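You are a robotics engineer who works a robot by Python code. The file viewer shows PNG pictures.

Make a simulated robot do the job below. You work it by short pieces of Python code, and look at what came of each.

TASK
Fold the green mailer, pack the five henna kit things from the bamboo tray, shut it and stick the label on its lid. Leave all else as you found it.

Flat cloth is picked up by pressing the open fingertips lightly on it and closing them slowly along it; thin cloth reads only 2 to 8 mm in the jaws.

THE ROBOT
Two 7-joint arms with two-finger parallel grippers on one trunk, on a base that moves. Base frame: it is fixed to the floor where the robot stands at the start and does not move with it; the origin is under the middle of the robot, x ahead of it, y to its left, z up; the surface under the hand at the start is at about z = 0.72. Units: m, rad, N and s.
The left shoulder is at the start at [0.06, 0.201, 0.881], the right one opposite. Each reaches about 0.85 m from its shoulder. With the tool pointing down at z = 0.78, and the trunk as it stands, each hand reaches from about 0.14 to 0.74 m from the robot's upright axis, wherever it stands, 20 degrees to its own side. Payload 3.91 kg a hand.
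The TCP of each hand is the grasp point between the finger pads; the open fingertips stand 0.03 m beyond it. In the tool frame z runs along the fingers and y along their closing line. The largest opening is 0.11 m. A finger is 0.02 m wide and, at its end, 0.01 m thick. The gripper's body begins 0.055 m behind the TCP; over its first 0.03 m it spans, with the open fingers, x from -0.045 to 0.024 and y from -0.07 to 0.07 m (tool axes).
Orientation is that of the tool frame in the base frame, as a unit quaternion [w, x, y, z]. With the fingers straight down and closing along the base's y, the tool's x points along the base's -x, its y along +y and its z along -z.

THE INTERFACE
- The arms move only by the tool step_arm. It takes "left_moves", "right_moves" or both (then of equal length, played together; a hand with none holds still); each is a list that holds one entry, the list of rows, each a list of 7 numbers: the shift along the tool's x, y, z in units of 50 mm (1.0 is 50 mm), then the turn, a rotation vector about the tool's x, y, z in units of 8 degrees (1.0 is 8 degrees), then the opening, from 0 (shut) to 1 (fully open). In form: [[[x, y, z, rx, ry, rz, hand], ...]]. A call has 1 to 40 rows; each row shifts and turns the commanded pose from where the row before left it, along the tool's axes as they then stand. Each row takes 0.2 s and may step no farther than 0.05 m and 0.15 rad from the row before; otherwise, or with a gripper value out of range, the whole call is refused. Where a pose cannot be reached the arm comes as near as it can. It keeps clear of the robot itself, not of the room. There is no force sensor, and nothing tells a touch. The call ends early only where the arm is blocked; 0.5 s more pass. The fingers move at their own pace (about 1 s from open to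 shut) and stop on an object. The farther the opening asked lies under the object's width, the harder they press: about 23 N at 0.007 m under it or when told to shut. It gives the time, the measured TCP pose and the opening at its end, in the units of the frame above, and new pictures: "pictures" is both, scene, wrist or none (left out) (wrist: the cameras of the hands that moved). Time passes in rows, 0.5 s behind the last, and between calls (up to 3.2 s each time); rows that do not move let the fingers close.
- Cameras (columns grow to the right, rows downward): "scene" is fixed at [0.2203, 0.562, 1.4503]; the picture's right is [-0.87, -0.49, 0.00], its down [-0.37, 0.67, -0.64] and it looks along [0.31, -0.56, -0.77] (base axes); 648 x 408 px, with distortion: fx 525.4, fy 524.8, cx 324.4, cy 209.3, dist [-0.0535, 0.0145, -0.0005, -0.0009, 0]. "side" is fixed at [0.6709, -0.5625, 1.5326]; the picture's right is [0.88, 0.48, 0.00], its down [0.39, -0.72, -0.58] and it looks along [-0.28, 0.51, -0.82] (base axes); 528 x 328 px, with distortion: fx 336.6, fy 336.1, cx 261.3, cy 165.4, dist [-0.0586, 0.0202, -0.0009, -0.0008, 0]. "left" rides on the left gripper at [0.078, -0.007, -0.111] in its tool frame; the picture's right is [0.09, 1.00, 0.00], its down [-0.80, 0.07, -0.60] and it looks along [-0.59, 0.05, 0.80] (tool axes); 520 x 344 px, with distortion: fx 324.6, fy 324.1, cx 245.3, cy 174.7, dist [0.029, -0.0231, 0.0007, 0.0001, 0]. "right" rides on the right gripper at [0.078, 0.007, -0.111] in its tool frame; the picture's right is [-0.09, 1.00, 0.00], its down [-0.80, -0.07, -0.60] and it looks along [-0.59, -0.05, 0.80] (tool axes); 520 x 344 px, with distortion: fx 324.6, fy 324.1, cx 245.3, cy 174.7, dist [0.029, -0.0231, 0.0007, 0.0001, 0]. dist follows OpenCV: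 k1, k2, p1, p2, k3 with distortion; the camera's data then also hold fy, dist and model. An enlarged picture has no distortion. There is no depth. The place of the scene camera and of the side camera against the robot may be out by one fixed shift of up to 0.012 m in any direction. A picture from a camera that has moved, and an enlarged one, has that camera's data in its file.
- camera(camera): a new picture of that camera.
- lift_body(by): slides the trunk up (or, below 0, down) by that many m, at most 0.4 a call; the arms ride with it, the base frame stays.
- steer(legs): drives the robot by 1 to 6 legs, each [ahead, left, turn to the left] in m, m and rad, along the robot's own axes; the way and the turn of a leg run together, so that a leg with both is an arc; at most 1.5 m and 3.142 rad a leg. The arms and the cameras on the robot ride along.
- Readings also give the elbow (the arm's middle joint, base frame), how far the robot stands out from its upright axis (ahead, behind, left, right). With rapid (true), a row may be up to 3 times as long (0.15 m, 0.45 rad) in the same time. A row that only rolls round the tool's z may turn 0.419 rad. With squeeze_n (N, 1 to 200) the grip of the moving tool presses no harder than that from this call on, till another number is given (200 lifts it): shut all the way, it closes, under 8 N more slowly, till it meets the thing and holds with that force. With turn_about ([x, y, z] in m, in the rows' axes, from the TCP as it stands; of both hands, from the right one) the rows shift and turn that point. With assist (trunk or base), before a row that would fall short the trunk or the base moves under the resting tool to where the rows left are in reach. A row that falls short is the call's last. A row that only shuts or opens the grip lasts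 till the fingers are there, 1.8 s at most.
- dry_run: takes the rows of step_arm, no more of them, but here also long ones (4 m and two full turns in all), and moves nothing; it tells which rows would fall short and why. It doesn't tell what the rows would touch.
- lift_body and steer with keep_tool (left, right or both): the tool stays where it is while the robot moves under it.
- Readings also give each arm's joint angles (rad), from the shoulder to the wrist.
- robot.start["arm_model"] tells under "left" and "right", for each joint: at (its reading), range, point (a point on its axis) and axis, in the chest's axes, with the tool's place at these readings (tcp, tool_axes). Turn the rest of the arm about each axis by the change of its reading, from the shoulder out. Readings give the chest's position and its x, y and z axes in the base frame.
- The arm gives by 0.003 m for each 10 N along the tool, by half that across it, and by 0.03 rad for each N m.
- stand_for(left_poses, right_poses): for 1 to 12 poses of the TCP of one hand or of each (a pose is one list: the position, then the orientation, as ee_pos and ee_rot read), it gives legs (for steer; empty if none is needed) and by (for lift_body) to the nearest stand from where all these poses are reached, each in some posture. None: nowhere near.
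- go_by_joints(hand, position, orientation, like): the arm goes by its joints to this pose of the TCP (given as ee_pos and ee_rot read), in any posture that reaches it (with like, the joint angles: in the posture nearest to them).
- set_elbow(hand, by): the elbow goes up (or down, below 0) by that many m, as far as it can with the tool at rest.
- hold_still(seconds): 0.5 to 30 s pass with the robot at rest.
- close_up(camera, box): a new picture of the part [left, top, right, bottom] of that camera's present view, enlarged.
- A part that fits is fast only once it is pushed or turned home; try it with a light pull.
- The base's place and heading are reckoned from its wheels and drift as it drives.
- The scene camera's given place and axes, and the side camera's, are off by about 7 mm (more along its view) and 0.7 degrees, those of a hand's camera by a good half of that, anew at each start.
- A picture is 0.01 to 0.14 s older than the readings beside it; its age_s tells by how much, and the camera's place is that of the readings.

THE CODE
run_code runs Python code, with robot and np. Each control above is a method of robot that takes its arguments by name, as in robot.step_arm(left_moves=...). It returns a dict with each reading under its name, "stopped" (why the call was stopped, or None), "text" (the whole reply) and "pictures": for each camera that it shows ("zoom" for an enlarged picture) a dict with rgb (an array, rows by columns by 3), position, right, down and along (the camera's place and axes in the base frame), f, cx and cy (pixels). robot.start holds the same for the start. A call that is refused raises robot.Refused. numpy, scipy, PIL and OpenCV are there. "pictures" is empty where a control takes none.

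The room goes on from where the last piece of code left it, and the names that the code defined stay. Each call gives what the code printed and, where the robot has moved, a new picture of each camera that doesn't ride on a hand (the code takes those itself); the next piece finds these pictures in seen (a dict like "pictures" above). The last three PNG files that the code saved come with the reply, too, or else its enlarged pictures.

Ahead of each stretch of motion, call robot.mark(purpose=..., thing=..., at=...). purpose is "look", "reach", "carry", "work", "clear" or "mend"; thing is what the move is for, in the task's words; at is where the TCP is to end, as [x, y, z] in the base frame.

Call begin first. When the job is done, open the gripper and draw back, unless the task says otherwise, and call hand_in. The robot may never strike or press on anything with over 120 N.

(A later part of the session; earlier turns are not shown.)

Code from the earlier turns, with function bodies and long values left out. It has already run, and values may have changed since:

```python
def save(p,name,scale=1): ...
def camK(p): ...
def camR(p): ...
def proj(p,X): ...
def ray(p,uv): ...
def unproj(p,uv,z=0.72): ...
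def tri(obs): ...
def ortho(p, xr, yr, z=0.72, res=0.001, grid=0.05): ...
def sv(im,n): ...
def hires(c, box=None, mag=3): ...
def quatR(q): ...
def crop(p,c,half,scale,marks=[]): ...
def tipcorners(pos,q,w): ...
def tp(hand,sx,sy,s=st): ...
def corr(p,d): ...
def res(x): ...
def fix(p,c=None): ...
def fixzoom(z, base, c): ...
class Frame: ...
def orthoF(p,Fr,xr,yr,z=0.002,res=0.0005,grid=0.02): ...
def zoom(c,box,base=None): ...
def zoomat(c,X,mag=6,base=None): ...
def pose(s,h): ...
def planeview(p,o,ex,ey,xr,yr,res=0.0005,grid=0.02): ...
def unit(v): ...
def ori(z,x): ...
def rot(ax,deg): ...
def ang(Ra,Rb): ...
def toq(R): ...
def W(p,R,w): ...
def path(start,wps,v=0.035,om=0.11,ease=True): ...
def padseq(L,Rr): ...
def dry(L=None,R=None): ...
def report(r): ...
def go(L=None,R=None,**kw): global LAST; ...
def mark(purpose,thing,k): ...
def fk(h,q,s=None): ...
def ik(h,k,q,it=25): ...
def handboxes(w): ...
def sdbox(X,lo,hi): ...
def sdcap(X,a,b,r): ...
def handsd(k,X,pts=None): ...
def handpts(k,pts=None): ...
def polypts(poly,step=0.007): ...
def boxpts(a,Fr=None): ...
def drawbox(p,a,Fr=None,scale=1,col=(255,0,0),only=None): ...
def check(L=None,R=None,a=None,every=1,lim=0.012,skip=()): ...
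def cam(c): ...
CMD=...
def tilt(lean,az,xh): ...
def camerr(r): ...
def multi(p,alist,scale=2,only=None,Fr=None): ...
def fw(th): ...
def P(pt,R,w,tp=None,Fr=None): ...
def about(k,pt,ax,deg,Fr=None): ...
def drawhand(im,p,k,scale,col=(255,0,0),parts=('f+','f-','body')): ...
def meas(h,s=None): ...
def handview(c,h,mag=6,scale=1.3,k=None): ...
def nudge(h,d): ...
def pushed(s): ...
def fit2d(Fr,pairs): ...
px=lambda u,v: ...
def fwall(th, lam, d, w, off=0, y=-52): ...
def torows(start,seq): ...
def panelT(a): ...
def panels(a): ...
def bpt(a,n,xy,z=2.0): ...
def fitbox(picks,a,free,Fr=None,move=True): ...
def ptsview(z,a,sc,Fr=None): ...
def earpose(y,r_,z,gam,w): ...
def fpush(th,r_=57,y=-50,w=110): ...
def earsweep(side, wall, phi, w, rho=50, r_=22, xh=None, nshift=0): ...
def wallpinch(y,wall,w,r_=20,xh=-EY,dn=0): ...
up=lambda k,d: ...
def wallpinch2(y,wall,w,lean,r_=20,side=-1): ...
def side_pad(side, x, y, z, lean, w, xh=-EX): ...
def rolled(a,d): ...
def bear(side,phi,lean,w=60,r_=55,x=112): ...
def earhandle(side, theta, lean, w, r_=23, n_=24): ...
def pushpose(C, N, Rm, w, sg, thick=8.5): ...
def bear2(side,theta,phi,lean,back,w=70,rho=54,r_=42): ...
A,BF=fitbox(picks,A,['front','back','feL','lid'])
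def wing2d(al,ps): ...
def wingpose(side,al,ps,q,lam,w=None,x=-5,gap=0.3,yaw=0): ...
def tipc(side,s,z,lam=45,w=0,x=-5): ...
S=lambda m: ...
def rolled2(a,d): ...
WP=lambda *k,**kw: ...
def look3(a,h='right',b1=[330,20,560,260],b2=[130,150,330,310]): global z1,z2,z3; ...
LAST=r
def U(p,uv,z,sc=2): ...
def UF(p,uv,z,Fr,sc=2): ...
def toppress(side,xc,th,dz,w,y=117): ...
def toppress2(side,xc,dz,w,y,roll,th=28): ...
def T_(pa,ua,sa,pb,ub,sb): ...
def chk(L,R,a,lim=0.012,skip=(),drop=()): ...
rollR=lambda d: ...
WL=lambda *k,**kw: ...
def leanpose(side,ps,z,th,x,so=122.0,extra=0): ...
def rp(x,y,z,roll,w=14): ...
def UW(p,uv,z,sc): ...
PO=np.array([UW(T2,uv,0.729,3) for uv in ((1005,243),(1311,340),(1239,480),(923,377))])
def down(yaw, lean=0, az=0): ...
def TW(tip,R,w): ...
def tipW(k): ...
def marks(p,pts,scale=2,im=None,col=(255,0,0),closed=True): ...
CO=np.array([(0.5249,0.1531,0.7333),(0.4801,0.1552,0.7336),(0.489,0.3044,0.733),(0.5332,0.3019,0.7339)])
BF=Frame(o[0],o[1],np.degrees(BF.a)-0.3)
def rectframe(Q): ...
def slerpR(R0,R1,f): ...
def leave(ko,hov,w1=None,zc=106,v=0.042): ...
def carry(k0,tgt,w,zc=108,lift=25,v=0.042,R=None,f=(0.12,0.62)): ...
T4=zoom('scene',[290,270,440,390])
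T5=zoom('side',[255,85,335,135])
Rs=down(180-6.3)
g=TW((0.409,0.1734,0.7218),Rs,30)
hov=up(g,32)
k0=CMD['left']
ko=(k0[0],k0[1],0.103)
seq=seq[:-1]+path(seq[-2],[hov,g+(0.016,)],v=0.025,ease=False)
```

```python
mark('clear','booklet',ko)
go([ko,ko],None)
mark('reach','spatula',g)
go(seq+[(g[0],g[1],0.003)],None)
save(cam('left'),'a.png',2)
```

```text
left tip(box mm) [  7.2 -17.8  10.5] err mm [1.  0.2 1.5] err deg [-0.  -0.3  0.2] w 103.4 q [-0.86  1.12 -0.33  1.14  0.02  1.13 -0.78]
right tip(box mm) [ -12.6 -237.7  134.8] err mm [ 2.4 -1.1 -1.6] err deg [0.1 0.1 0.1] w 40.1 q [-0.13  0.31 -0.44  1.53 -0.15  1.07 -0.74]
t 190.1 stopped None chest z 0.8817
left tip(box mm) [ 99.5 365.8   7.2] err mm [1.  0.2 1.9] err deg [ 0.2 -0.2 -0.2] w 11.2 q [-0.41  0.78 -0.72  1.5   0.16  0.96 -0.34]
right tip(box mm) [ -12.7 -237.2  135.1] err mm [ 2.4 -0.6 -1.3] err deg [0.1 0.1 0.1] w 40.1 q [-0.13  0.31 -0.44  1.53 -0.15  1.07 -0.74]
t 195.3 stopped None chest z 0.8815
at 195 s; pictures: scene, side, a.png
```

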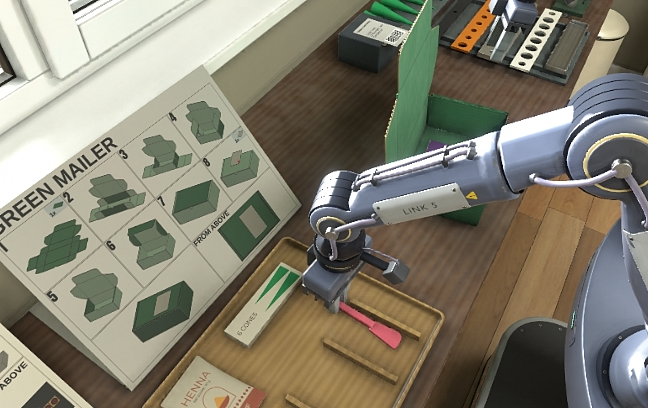

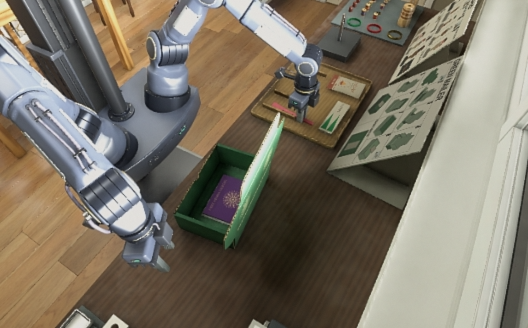

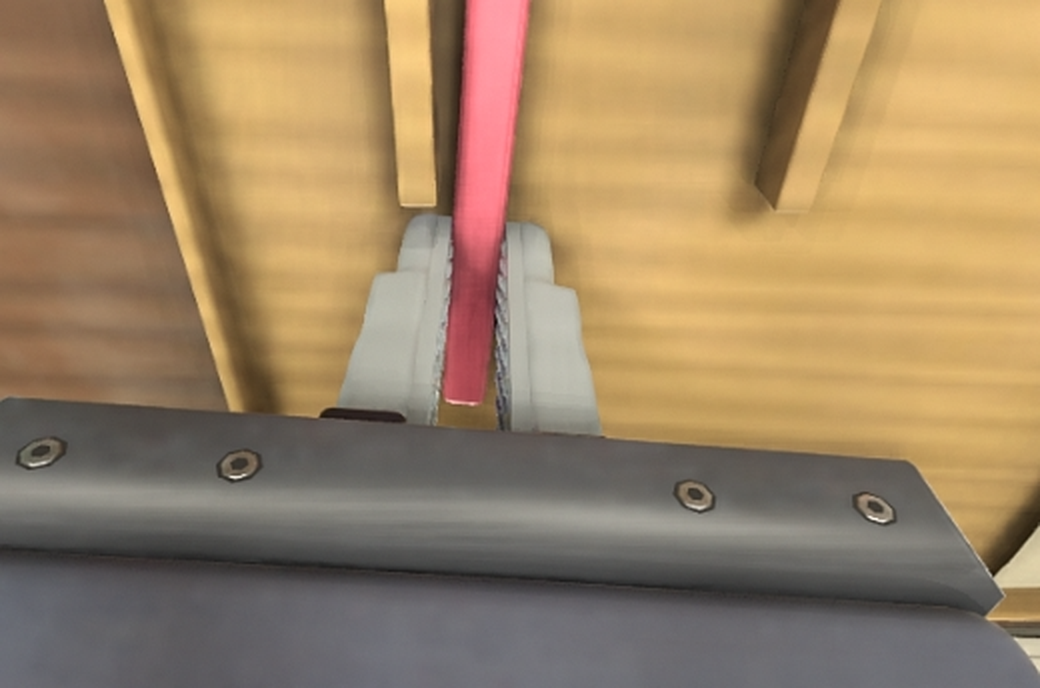

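```python
seq=carry(CMD['left'],(-20,-34,13),3,lift=28,f=(0.05,0.6))
print(len(seq),np.round([BF.l(tipW(k))*1000 for k in seq]).tolist())
print(np.round([BF.l(k[0]+k[1]@[0.113,0,0.0315])*1000 for k in seq]).tolist())
c_=chk([(k[0],k[1],0.011) for k in seq],None,A,0.012); print(c_)
mark('carry','spatula',seq[-1])
go(seq,None)
save(cam('left'),'a.png',2)
T6=zoom('side',[300,60,380,145]); save(T6,'c.png',2.5)
```

```text
19 [[98.0, 366.0, 23.0], [96.0, 356.0, 46.0], [85.0, 318.0, 70.0], [73.0, 283.0, 84.0], [59.0, 262.0, 91.0], [43.0, 244.0, 97.0], [26.0, 228.0, 102.0], [10.0, 212.0, 105.0], [-1.0, 193.0, 107.0], [-7.0, 169.0, 108.0], [-9.0, 135.0, 108.0], [-10.0, 95.0, 108.0], [-11.0, 54.0, 108.0], [-12.0, 16.0, 108.0], [-14.0, -12.0, 108.0], [-19.0, -32.0, 74.0], [-20.0, -34.0, 45.0], [-20.0, -34.0, 23.0], [-20.0, -34.0, 13.0]]
[[-12.0, 392.0, 23.0], [-14.0, 385.0, 46.0], [-22.0, 356.0, 70.0], [-29.0, 332.0, 84.0], [-38.0, 320.0, 91.0], [-48.0, 312.0, 97.0], [-57.0, 305.0, 102.0], [-64.0, 297.0, 105.0], [-66.0, 286.0, 107.0], [-62.0, 268.0, 108.0], [-51.0, 240.0, 108.0], [-38.0, 205.0, 108.0], [-25.0, 166.0, 108.0], [-16.0, 129.0, 108.0], [-14.0, 101.0, 108.0], [-19.0, 81.0, 74.0], [-20.0, 79.0, 45.0], [-20.0, 79.0, 23.0], [-20.0, 79.0, 13.0]]
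['left/f+/tray 8.4@0', 'left/f-/tray 10.0@0']
left tip(box mm) [-19.3 -33.5  17. ] err mm [0.7 0.7 2.5] err deg [-0.3 -0.1  0.2] w 11.2 q [-0.9   1.11 -0.3   1.16  0.01  1.12 -0.72]
right tip(box mm) [ -12.6 -237.8  134.8] err mm [ 2.4 -1.2 -1.6] err deg [0.1 0.1 0.1] w 40.1 q [-0.14  0.31 -0.44  1.53 -0.15  1.07 -0.74]
t 199.5 stopped None chest z 0.8808
at 200 s; pictures: scene, side, a.png, c.png
```

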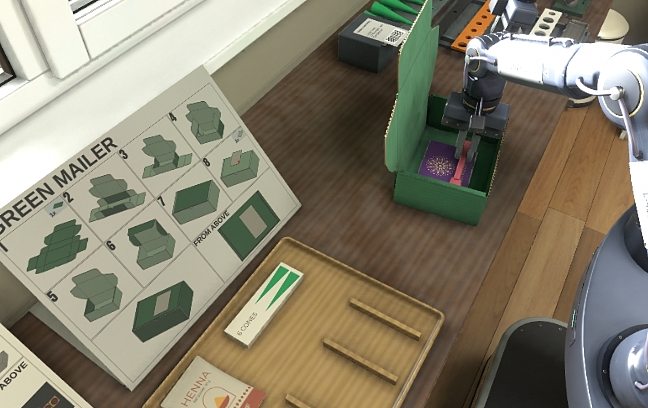

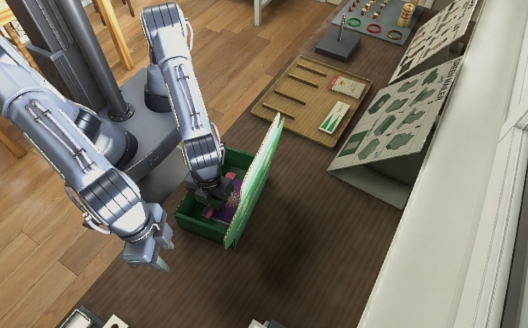

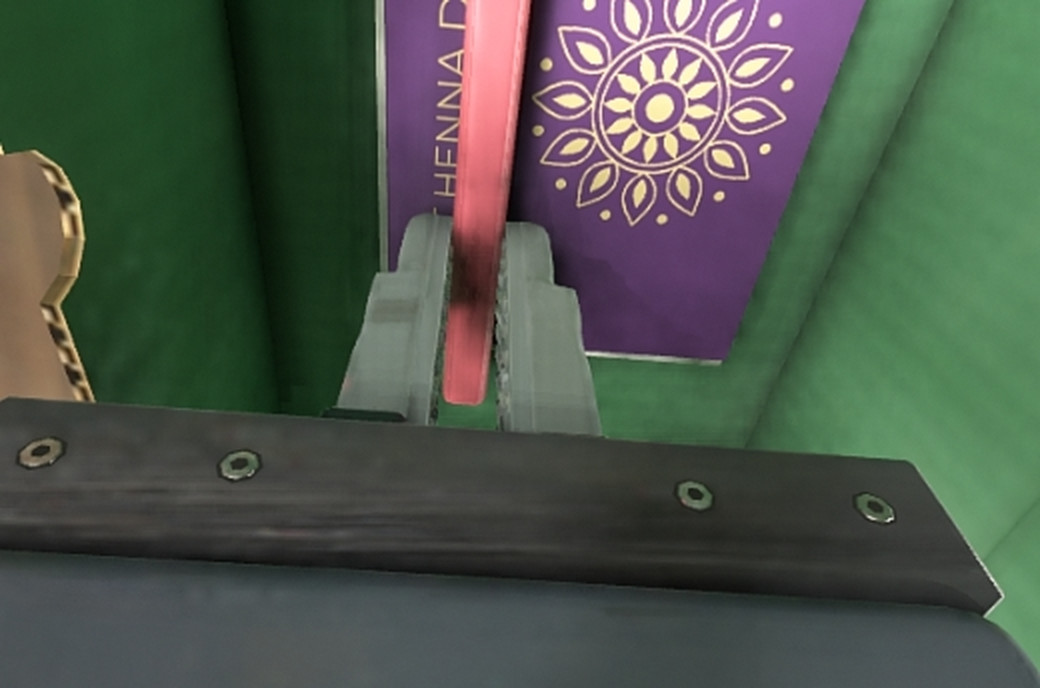

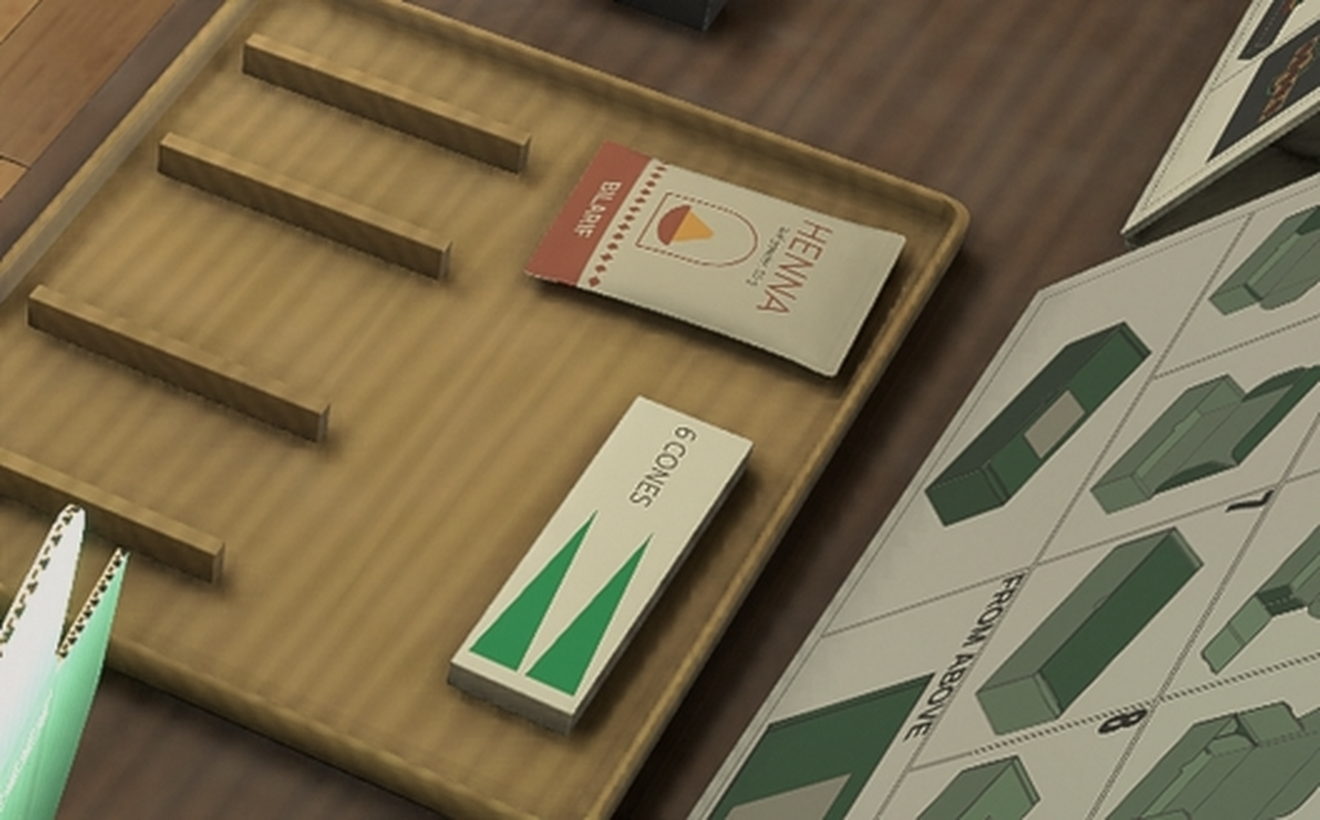

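```python
print('rim inner',UW(T6,(700,625),0.733,2.5),'outer',UW(T6,(716,632),0.731,2.5))
cc=CO.mean(0); Rc=down(86.8)
g=TW((cc[0],cc[1],0.7225),Rc,57); hov=up(g,34)
k0=CMD['left']; ko=(k0[0],k0[1],0.024)
def reach(ko,g,w1,h=34):
    hov=up(g,h); s=leave(ko,hov,w1=w1); return s[:-1]+path(s[-2],[hov,g+(0.016,)],v=0.025,ease=False)
seq=reach(ko,g,40)
print(len(seq),np.round([BF.l(tipW(k))*1000 for k in seq]).tolist(),[round(k[2]*1000) for k in seq])
print(chk(seq,None,A,0.02))
```

```text
rim inner [0.5475 0.2107 0.733 ] outer [0.553  0.2122 0.731 ]
18 [[-20.0, -33.0, 50.0], [-17.0, -24.0, 84.0], [-7.0, 11.0, 105.0], [-4.0, 46.0, 107.0], [-4.0, 85.0, 109.0], [-6.0, 125.0, 109.0], [-6.0, 165.0, 110.0], [-4.0, 201.0, 110.0], [5.0, 234.0, 108.0], [27.0, 268.0, 101.0], [58.0, 302.0, 90.0], [93.0, 333.0, 78.0], [129.0, 361.0, 65.0], [161.0, 384.0, 53.0], [187.0, 400.0, 44.0], [202.0, 408.0, 36.0], [202.0, 408.0, 23.0], [202.0, 408.0, 5.0]] [24, 29, 39, 41, 43, 45, 47, 48, 49, 51, 52, 53, 54, 55, 56, 57, 57, 57]
['left/f+/tray 5.9@17', 'left/table 6.0@17', 'left/F+/tray 7.1@17', 'left/f-/tray 7.2@17', 'left/F-/tray 7.3@17']
at 200 s; pictures: none, as the robot has not moved
```

```python
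g=TW((cc[0]-0.002,cc[1],0.7232),Rc,56)
seq=reach(ko,g,40)
mark('clear','spatula',ko)
go([ko,ko],None)
mark('reach','box of cones',g)
go(seq+[(g[0],g[1],0.035)],None)
save(cam('left'),'a.png',2)
```

```text
left tip(box mm) [-19.5 -33.3  17.3] err mm [0.5 0.8 2.8] err deg [-0.2 -0.1  0.2] w 24.1 q [-0.9   1.11 -0.3   1.16  0.01  1.12 -0.72]
right tip(box mm) [ -12.6 -237.7  134.8] err mm [ 2.4 -1.1 -1.6] err deg [0.1 0.1 0.1] w 40.1 q [-0.14  0.31 -0.44  1.53 -0.15  1.07 -0.74]
t 200.5 stopped None chest z 0.8808
left tip(box mm) [201.2 409.1   9.9] err mm [0.7 0.9 3.2] err deg [-0.1 -0.2  0. ] w 43.7 q [-0.04  0.95 -0.38  0.95 -0.04  1.22 -1.8 ]
right tip(box mm) [ -13.7 -236.4  134.7] err mm [ 1.4  0.1 -1.7] err deg [0.1 0.1 0.1] w 40.1 q [-0.13  0.31 -0.44  1.53 -0.15  1.07 -0.74]
t 206.3 stopped None chest z 0.8813
at 206 s; pictures: scene, side, a.png
```

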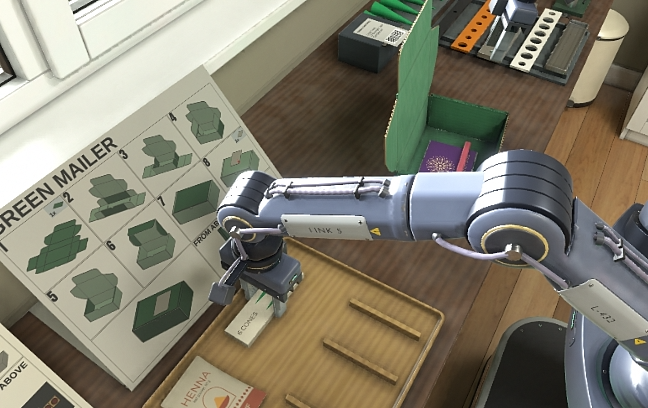

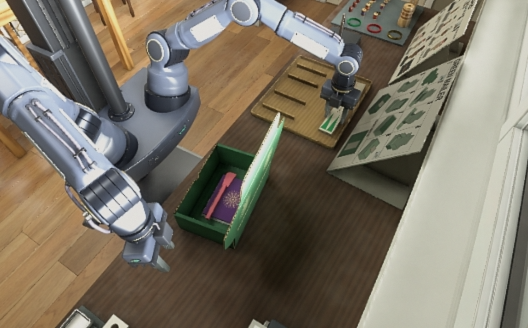

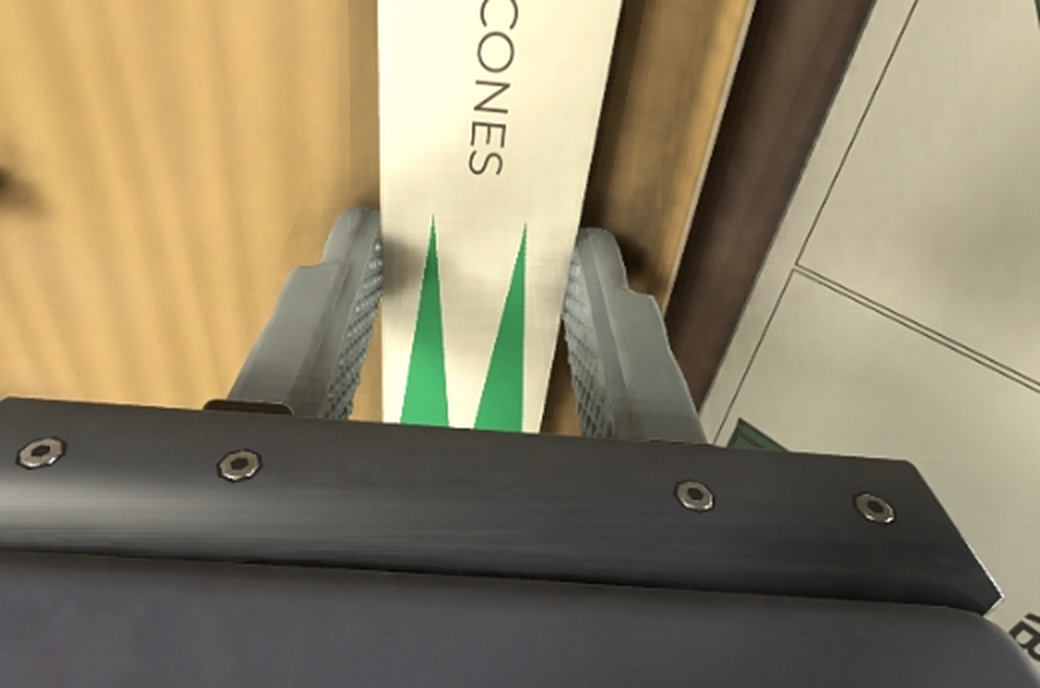

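```python
seq=carry(CMD['left'],(23.5,0,14),35,lift=25)
print(len(seq),np.round([BF.l(tipW(k))*1000 for k in seq]).tolist())
c_=chk([(k[0],k[1],0.044) for k in seq],None,A,0.02); print(c_)
print(np.round([BF.l(k[0]+k[1]@[-0.075,0.022,0.0315])*1000 for k in seq[4:12]]).tolist(),np.round([BF.l(k[0]+k[1]@[-0.075,-0.022,0.0315])*1000 for k in seq[4:12]]).tolist())
```

```text
17 [[200.0, 408.0, 26.0], [193.0, 396.0, 48.0], [172.0, 359.0, 70.0], [148.0, 324.0, 84.0], [119.0, 296.0, 91.0], [83.0, 270.0, 98.0], [47.0, 245.0, 103.0], [16.0, 217.0, 106.0], [-3.0, 186.0, 108.0], [-8.0, 149.0, 108.0], [-6.0, 103.0, 108.0], [-1.0, 59.0, 108.0], [7.0, 25.0, 108.0], [20.0, 4.0, 80.0], [23.0, -0.0, 49.0], [23.0, -0.0, 25.0], [23.0, -0.0, 14.0]]
['left/body/lid 3.9@16', 'left/f+/tray 12.0@0', 'left/f-/tray 13.4@0', 'left/f+/base 14.2@16', 'left/f-/base 14.2@16', 'left/table 15.5@16', 'left/F+/back 19.6@16']
[[131.0, 219.0, 91.0], [97.0, 193.0, 98.0], [61.0, 168.0, 103.0], [31.0, 140.0, 106.0], [13.0, 110.0, 108.0], [10.0, 73.0, 108.0], [13.0, 28.0, 108.0], [20.0, -16.0, 108.0]] [[88.0, 225.0, 91.0], [53.0, 198.0, 98.0], [17.0, 172.0, 103.0], [-13.0, 144.0, 106.0], [-31.0, 113.0, 108.0], [-34.0, 75.0, 108.0], [-31.0, 29.0, 108.0], [-24.0, -16.0, 108.0]]
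at 206 s; pictures: none, as the robot has not moved
```

```python
seq=carry(CMD['left'],(22.5,0,14),35,lift=25)
mark('carry','box of cones',seq[-1])
go(seq,None)
save(cam('left'),'a.png',2)
```

```text
left tip(box mm) [25.1  1.3 17.7] err mm [2.5 1.3 2.2] err deg [-0.  -0.2 -0.1] w 43.7 q [-0.82  1.1  -0.33  1.13  0.01  1.14 -0.83]
right tip(box mm) [ -14.  -236.9  134.4] err mm [ 1.  -0.3 -2. ] err deg [0.1 0.1 0.1] w 40.1 q [-0.14  0.31 -0.44  1.53 -0.15  1.08 -0.74]
t 210.7 stopped None chest z 0.8801
at 211 s; pictures: scene, side, a.png
```

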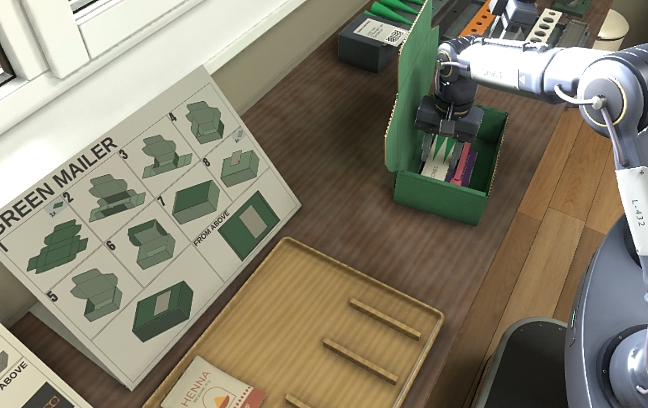

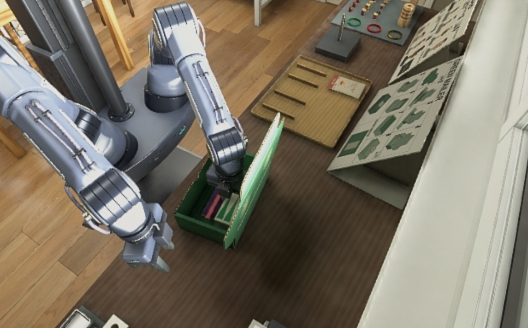

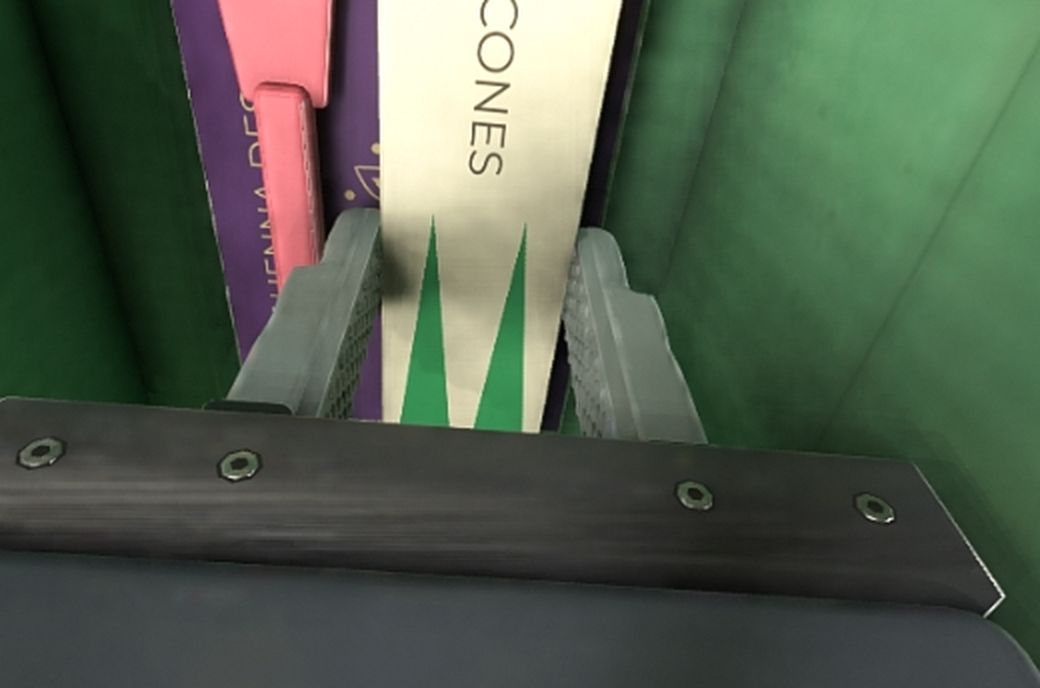

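```python
pc=PO.mean(0); Rp=down(181.7)
g=TW((pc[0],pc[1],0.7222),Rp,98)
k0=CMD['left']; ko=(k0[0],k0[1],0.051)
hov=up(g,40)
seq=leave(ko,hov,w1=55)
print(len(seq),np.round([BF.l(tipW(k))*1000 for k in seq]).tolist())
print(chk(seq,None,A,0.02)); dry(seq+path(hov,[g]),None)
mark('clear','box of cones',ko)
go([ko,ko],None)
mark('reach','henna pouch',hov)
go(seq,None)
zl=cam('left'); marks(zl,PO).save('a.png')
```

```text
22 [[23.0, 1.0, 50.0], [18.0, 8.0, 82.0], [-3.0, 40.0, 104.0], [-7.0, 65.0, 107.0], [-9.0, 87.0, 108.0], [-10.0, 108.0, 109.0], [-10.0, 129.0, 109.0], [-9.0, 151.0, 110.0], [-7.0, 173.0, 110.0], [-5.0, 198.0, 110.0], [0.0, 225.0, 109.0], [11.0, 257.0, 107.0], [27.0, 294.0, 102.0], [46.0, 332.0, 96.0], [69.0, 372.0, 89.0], [93.0, 411.0, 81.0], [117.0, 449.0, 73.0], [140.0, 485.0, 65.0], [162.0, 516.0, 58.0], [180.0, 543.0, 52.0], [194.0, 562.0, 47.0], [203.0, 574.0, 44.0]]
['left/body/lid 9.7@0', 'left/F+/back 20.0@0']
dry 24 rows: every row is in reach
left tip(box mm) [25.   1.2 17.9] err mm [2.4 1.2 2.4] err deg [-0.  -0.2 -0.1] w 50.8 q [-0.82  1.1  -0.33  1.13  0.01  1.15 -0.83]
right tip(box mm) [ -14.  -236.9  134.3] err mm [ 1.  -0.3 -2.1] err deg [0.1 0.1 0.1] w 40.1 q [-0.14  0.31 -0.44  1.53 -0.15  1.08 -0.74]
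t 211.9 stopped None chest z 0.8801
left tip(box mm) [204.2 574.1  48.7] err mm [1.1 0.2 3. ] err deg [-0.3  0.   0. ] w 97.5 q [ 0.18  1.01 -0.71  0.59  0.3   1.47 -0.52]
right tip(box mm) [ -12.8 -235.6  134.9] err mm [ 2.3  1.  -1.5] err deg [-0.1  0.2  0.1] w 40.1 q [-0.13  0.31 -0.44  1.53 -0.15  1.07 -0.74]
t 217.1 stopped None chest z 0.8799
at 217 s; pictures: scene, side, a.png
```

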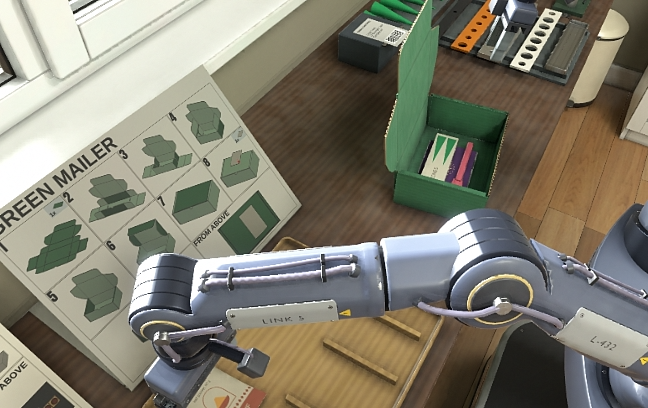

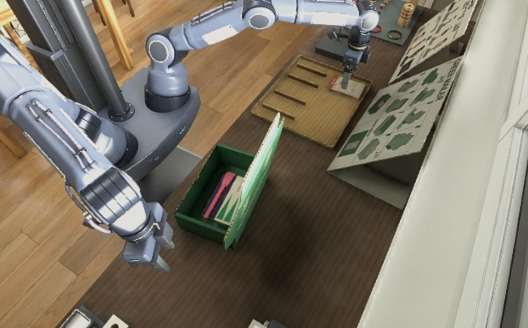

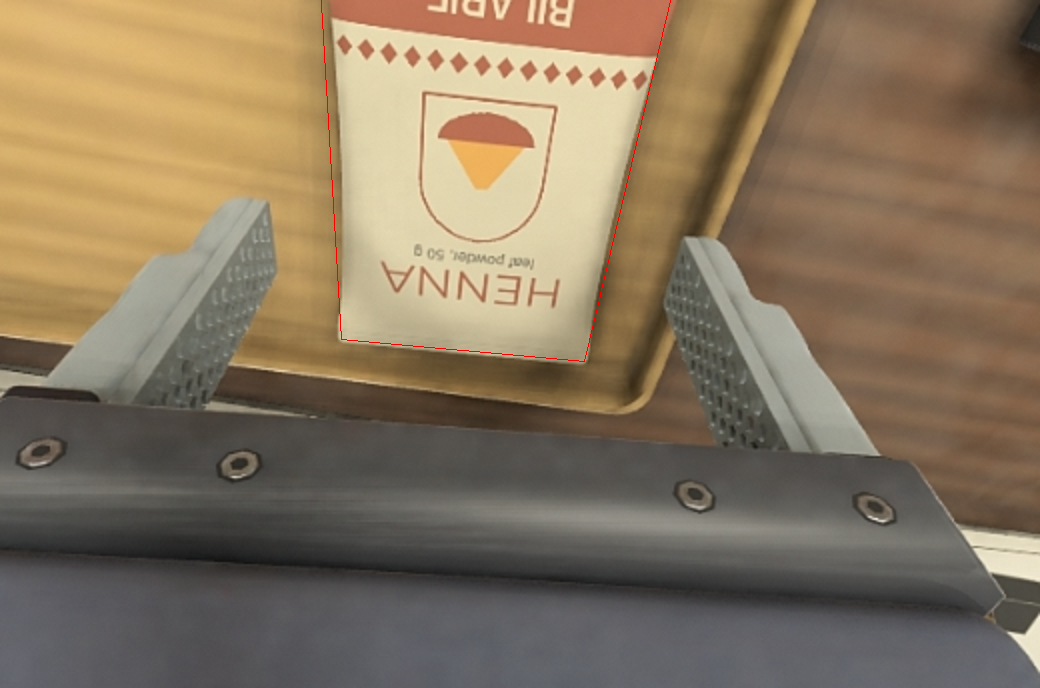

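```python
print('rim',UW(zl,(722,160),0.733,2),UW(zl,(705,160),0.722,2),'pouch',UW(zl,(628,160),0.729,2),UW(zl,(339,160),0.729,2))
g=TW((pc[0],pc[1]-0.0005,0.7215),Rp,93)
seq=path(CMD['left'],[g],v=0.018); seq=[(k[0],k[1],0.093) for k in seq]+[(g[0],g[1],0.066)]
mark('reach','henna pouch',g)
go(seq,None,squeeze_n=10)
save(cam('left'),'a.png',2)
```

```text
rim [0.4692 0.4581 0.733 ] [0.4734 0.4576 0.722 ] pouch [0.4737 0.4339 0.729 ] [0.4841 0.3538 0.729 ]
left tip(box mm) [205.7 574.9   7.6] err mm [2.3 1.3 2.6] err deg [-0.1 -0.6 -0.1] w 77.5 q [ 0.18  1.03 -0.7   0.67  0.3   1.36 -0.54]
right tip(box mm) [ -13.  -235.7  135. ] err mm [ 2.1  0.9 -1.4] err deg [-0.1  0.1  0.1] w 40.1 q [-0.13  0.31 -0.44  1.53 -0.15  1.07 -0.74]
t 219.9 stopped None chest z 0.88
at 220 s; pictures: scene, side, a.png
```

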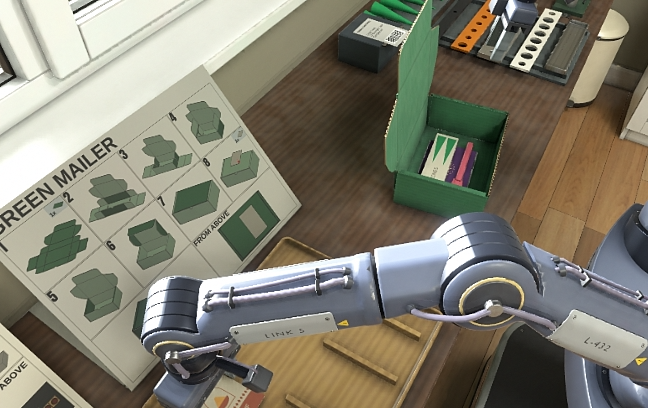

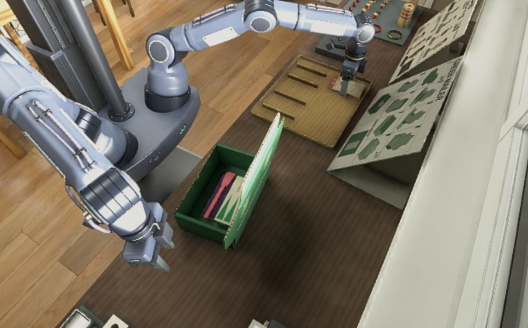

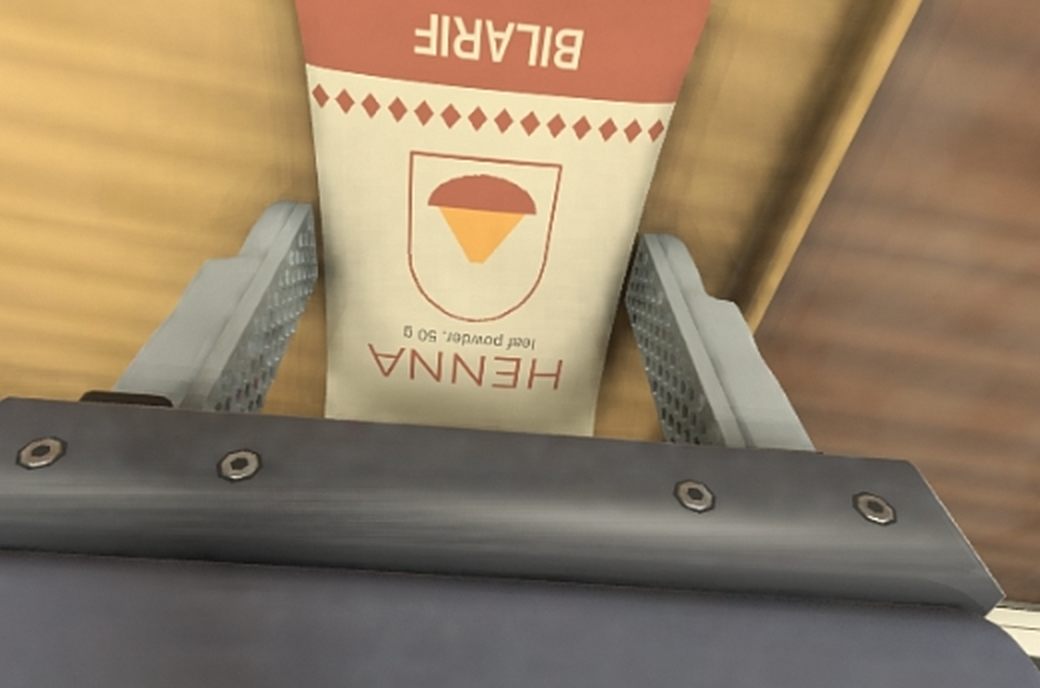

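```python
seqP=carry(CMD['left'],(13,0,25.5),66,lift=24,zc=112,f=(0.08,0.8))
print(len(seqP),np.round([BF.l(tipW(k))*1000 for k in seqP]).tolist())
print(chk([(k[0],k[1],0.078) for k in seqP],None,A,0.02))
mark('carry','henna pouch',seqP[-1])
go(seqP[:1],None)
save(cam('left'),'a.png',2)
save(zoom('side',[315,50,375,110]),'b.png',2)
```

```text
22 [[203.0, 574.0, 23.0], [199.0, 565.0, 42.0], [186.0, 533.0, 62.0], [168.0, 493.0, 78.0], [151.0, 457.0, 87.0], [134.0, 426.0, 92.0], [115.0, 397.0, 97.0], [94.0, 367.0, 100.0], [73.0, 338.0, 104.0], [52.0, 309.0, 107.0], [33.0, 279.0, 109.0], [16.0, 248.0, 110.0], [3.0, 216.0, 112.0], [-5.0, 183.0, 112.0], [-8.0, 146.0, 112.0], [-8.0, 103.0, 112.0], [-4.0, 62.0, 112.0], [1.0, 29.0, 112.0], [9.0, 7.0, 93.0], [13.0, 0.0, 59.0], [13.0, 0.0, 37.0], [13.0, 0.0, 26.0]]
['left/f-/tray 7.5@0', 'left/f+/tray 7.5@0', 'left/F+/back 13.8@21', 'left/body/lid 15.8@21', 'left/F+/lid 16.8@19', 'left/f+/back 17.3@21']
left tip(box mm) [204.6 575.   25.8] err mm [1.5 1.4 1.3] err deg [-0.1 -0.1 -0.1] w 74.2 q [ 0.18  1.02 -0.7   0.64  0.29  1.41 -0.53]
right tip(box mm) [ -12.7 -235.6  134.9] err mm [ 2.4  1.  -1.5] err deg [-0.1  0.1  0.2] w 40.1 q [-0.13  0.31 -0.44  1.53 -0.15  1.08 -0.74]
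t 220.7 stopped None chest z 0.8799
at 221 s; pictures: scene, side, a.png, b.png
```

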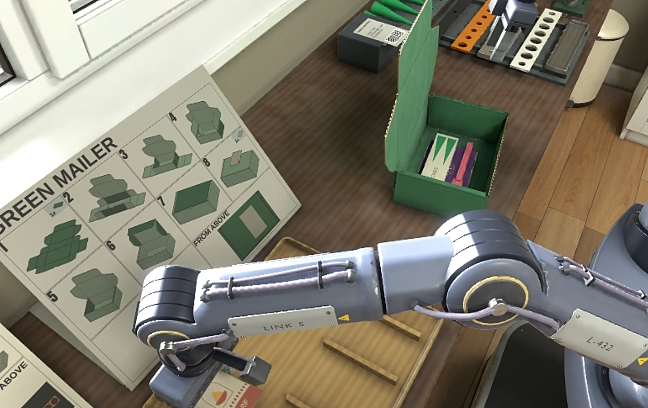

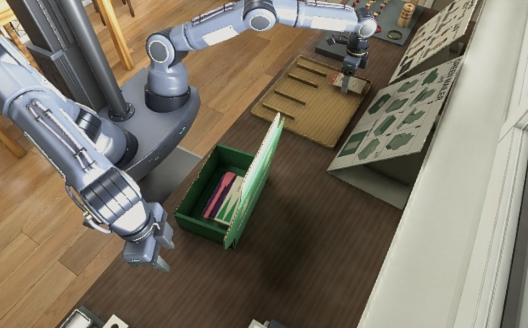

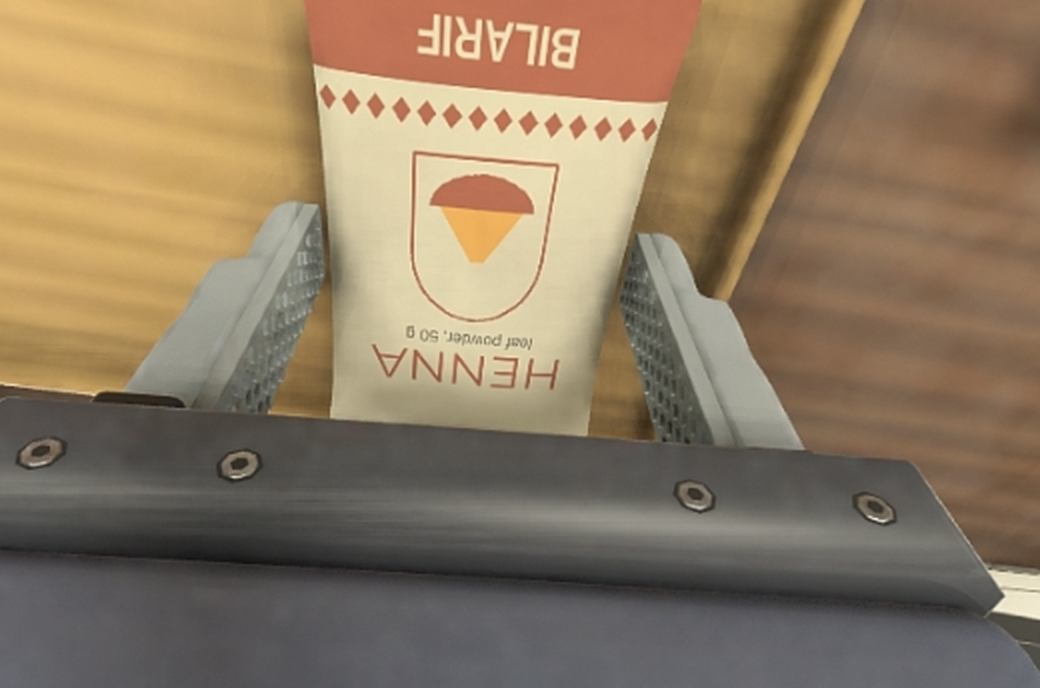

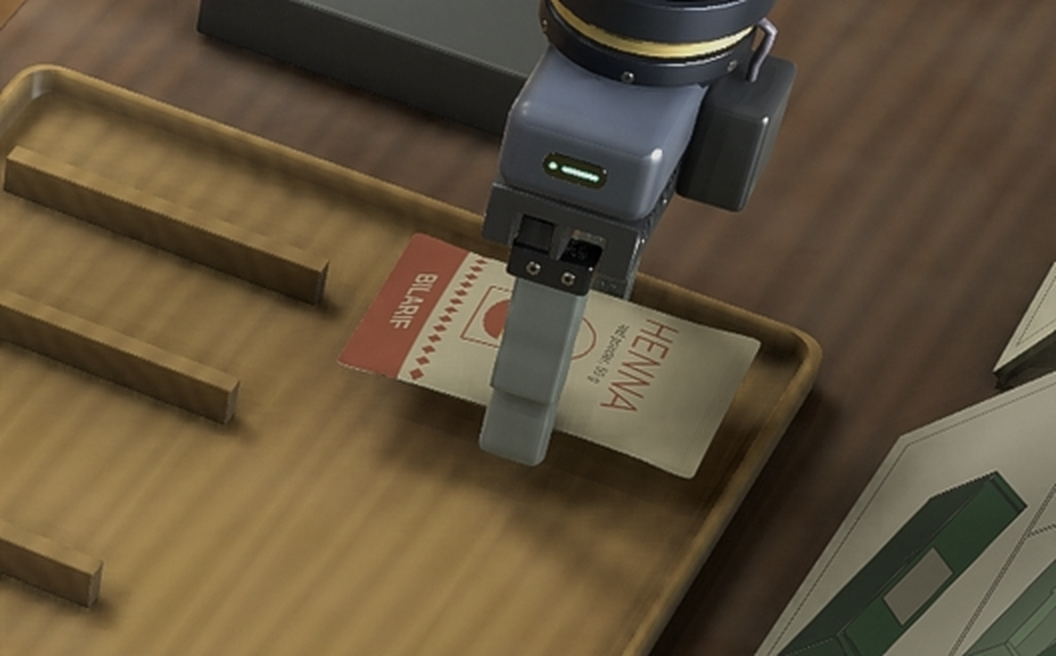

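```python
go(seqP[1:],None)
save(cam('left'),'a.png',2)
```

```text
left tip(box mm) [13.4 -0.2 29.9] err mm [ 0.3 -0.2  2.9] err deg [-0.  -0.2  0.1] w 72.7 q [-0.85  1.07 -0.35  1.16  0.02  1.15 -0.82]
right tip(box mm) [ -12.6 -236.   134.9] err mm [ 2.5  0.6 -1.5] err deg [0.1 0.1 0.1] w 40.1 q [-0.13  0.31 -0.44  1.53 -0.15  1.07 -0.74]
t 226.0 stopped None chest z 0.8809
at 226 s; pictures: scene, side, a.png
```

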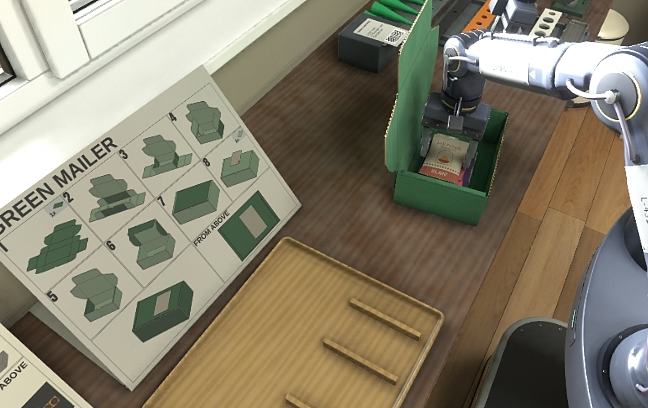

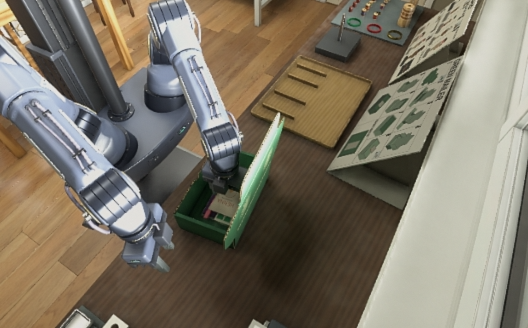

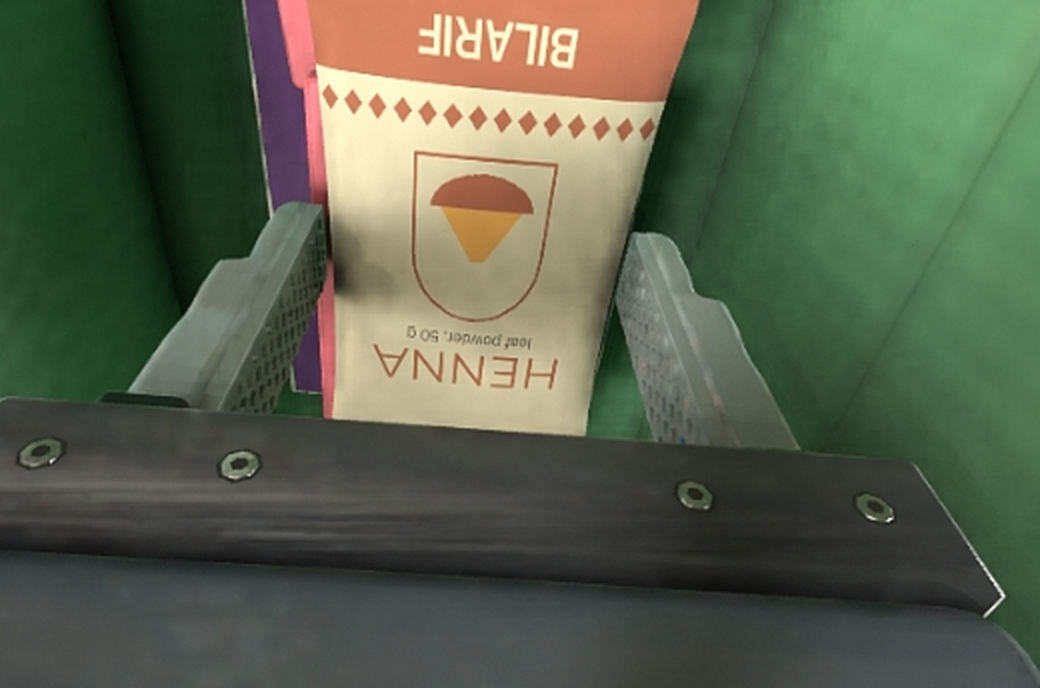

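```python
k0=CMD['left']; ko=(k0[0],k0[1],0.090)
mark('clear','henna pouch',up(ko,190))
go([ko,ko,ko],None,squeeze_n=200)
c0=np.array(LAST['chest position']); pl=np.array(LAST['left_ee_pos']); pr=np.array(LAST['right_ee_pos'])
r=robot.lift_body(by=0.19); LAST=r
print(r['stopped'],np.array(r['chest position'])-c0,np.array(r['left_ee_pos'])-pl,np.array(r['right_ee_pos'])-pr,r['left_width'],r['right_width'])
for h in ('left','right'): CMD[h]=up(CMD[h],190); print(h,np.round((np.array(r[h+'_ee_pos'])-CMD[h][0])*1000,1))
z1=zoom('scene',[370,0,560,240]); sv(drawbox(z1,A,scale=2),'b.png')
z2=zoom('side',[170,100,320,265]); sv(drawbox(z2,A,scale=2.5),'c.png')
zl=cam('left'); sv(drawbox(zl,A,scale=2),'a.png')
```

```text
left tip(box mm) [13.7 -0.1 30.1] err mm [ 0.6 -0.1  3.1] err deg [-0.  -0.2  0.1] w 89.7 q [-0.85  1.07 -0.35  1.16  0.02  1.16 -0.82]
right tip(box mm) [ -12.6 -236.   134.9] err mm [ 2.5  0.6 -1.5] err deg [0.1 0.1 0.1] w 40.1 q [-0.13  0.31 -0.44  1.53 -0.15  1.07 -0.74]
t 227.2 stopped None chest z 0.8809
None [-0.0003 -0.001   0.1901] [0.0002 0.0003 0.1881] [-0.0006 -0.0013  0.1898] 0.0897 0.0401
left [0.8 0.3 1.2]
right [ 1.8 -0.4 -1.7]
at 230 s; pictures: scene, side, b.png, c.png, a.png
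```

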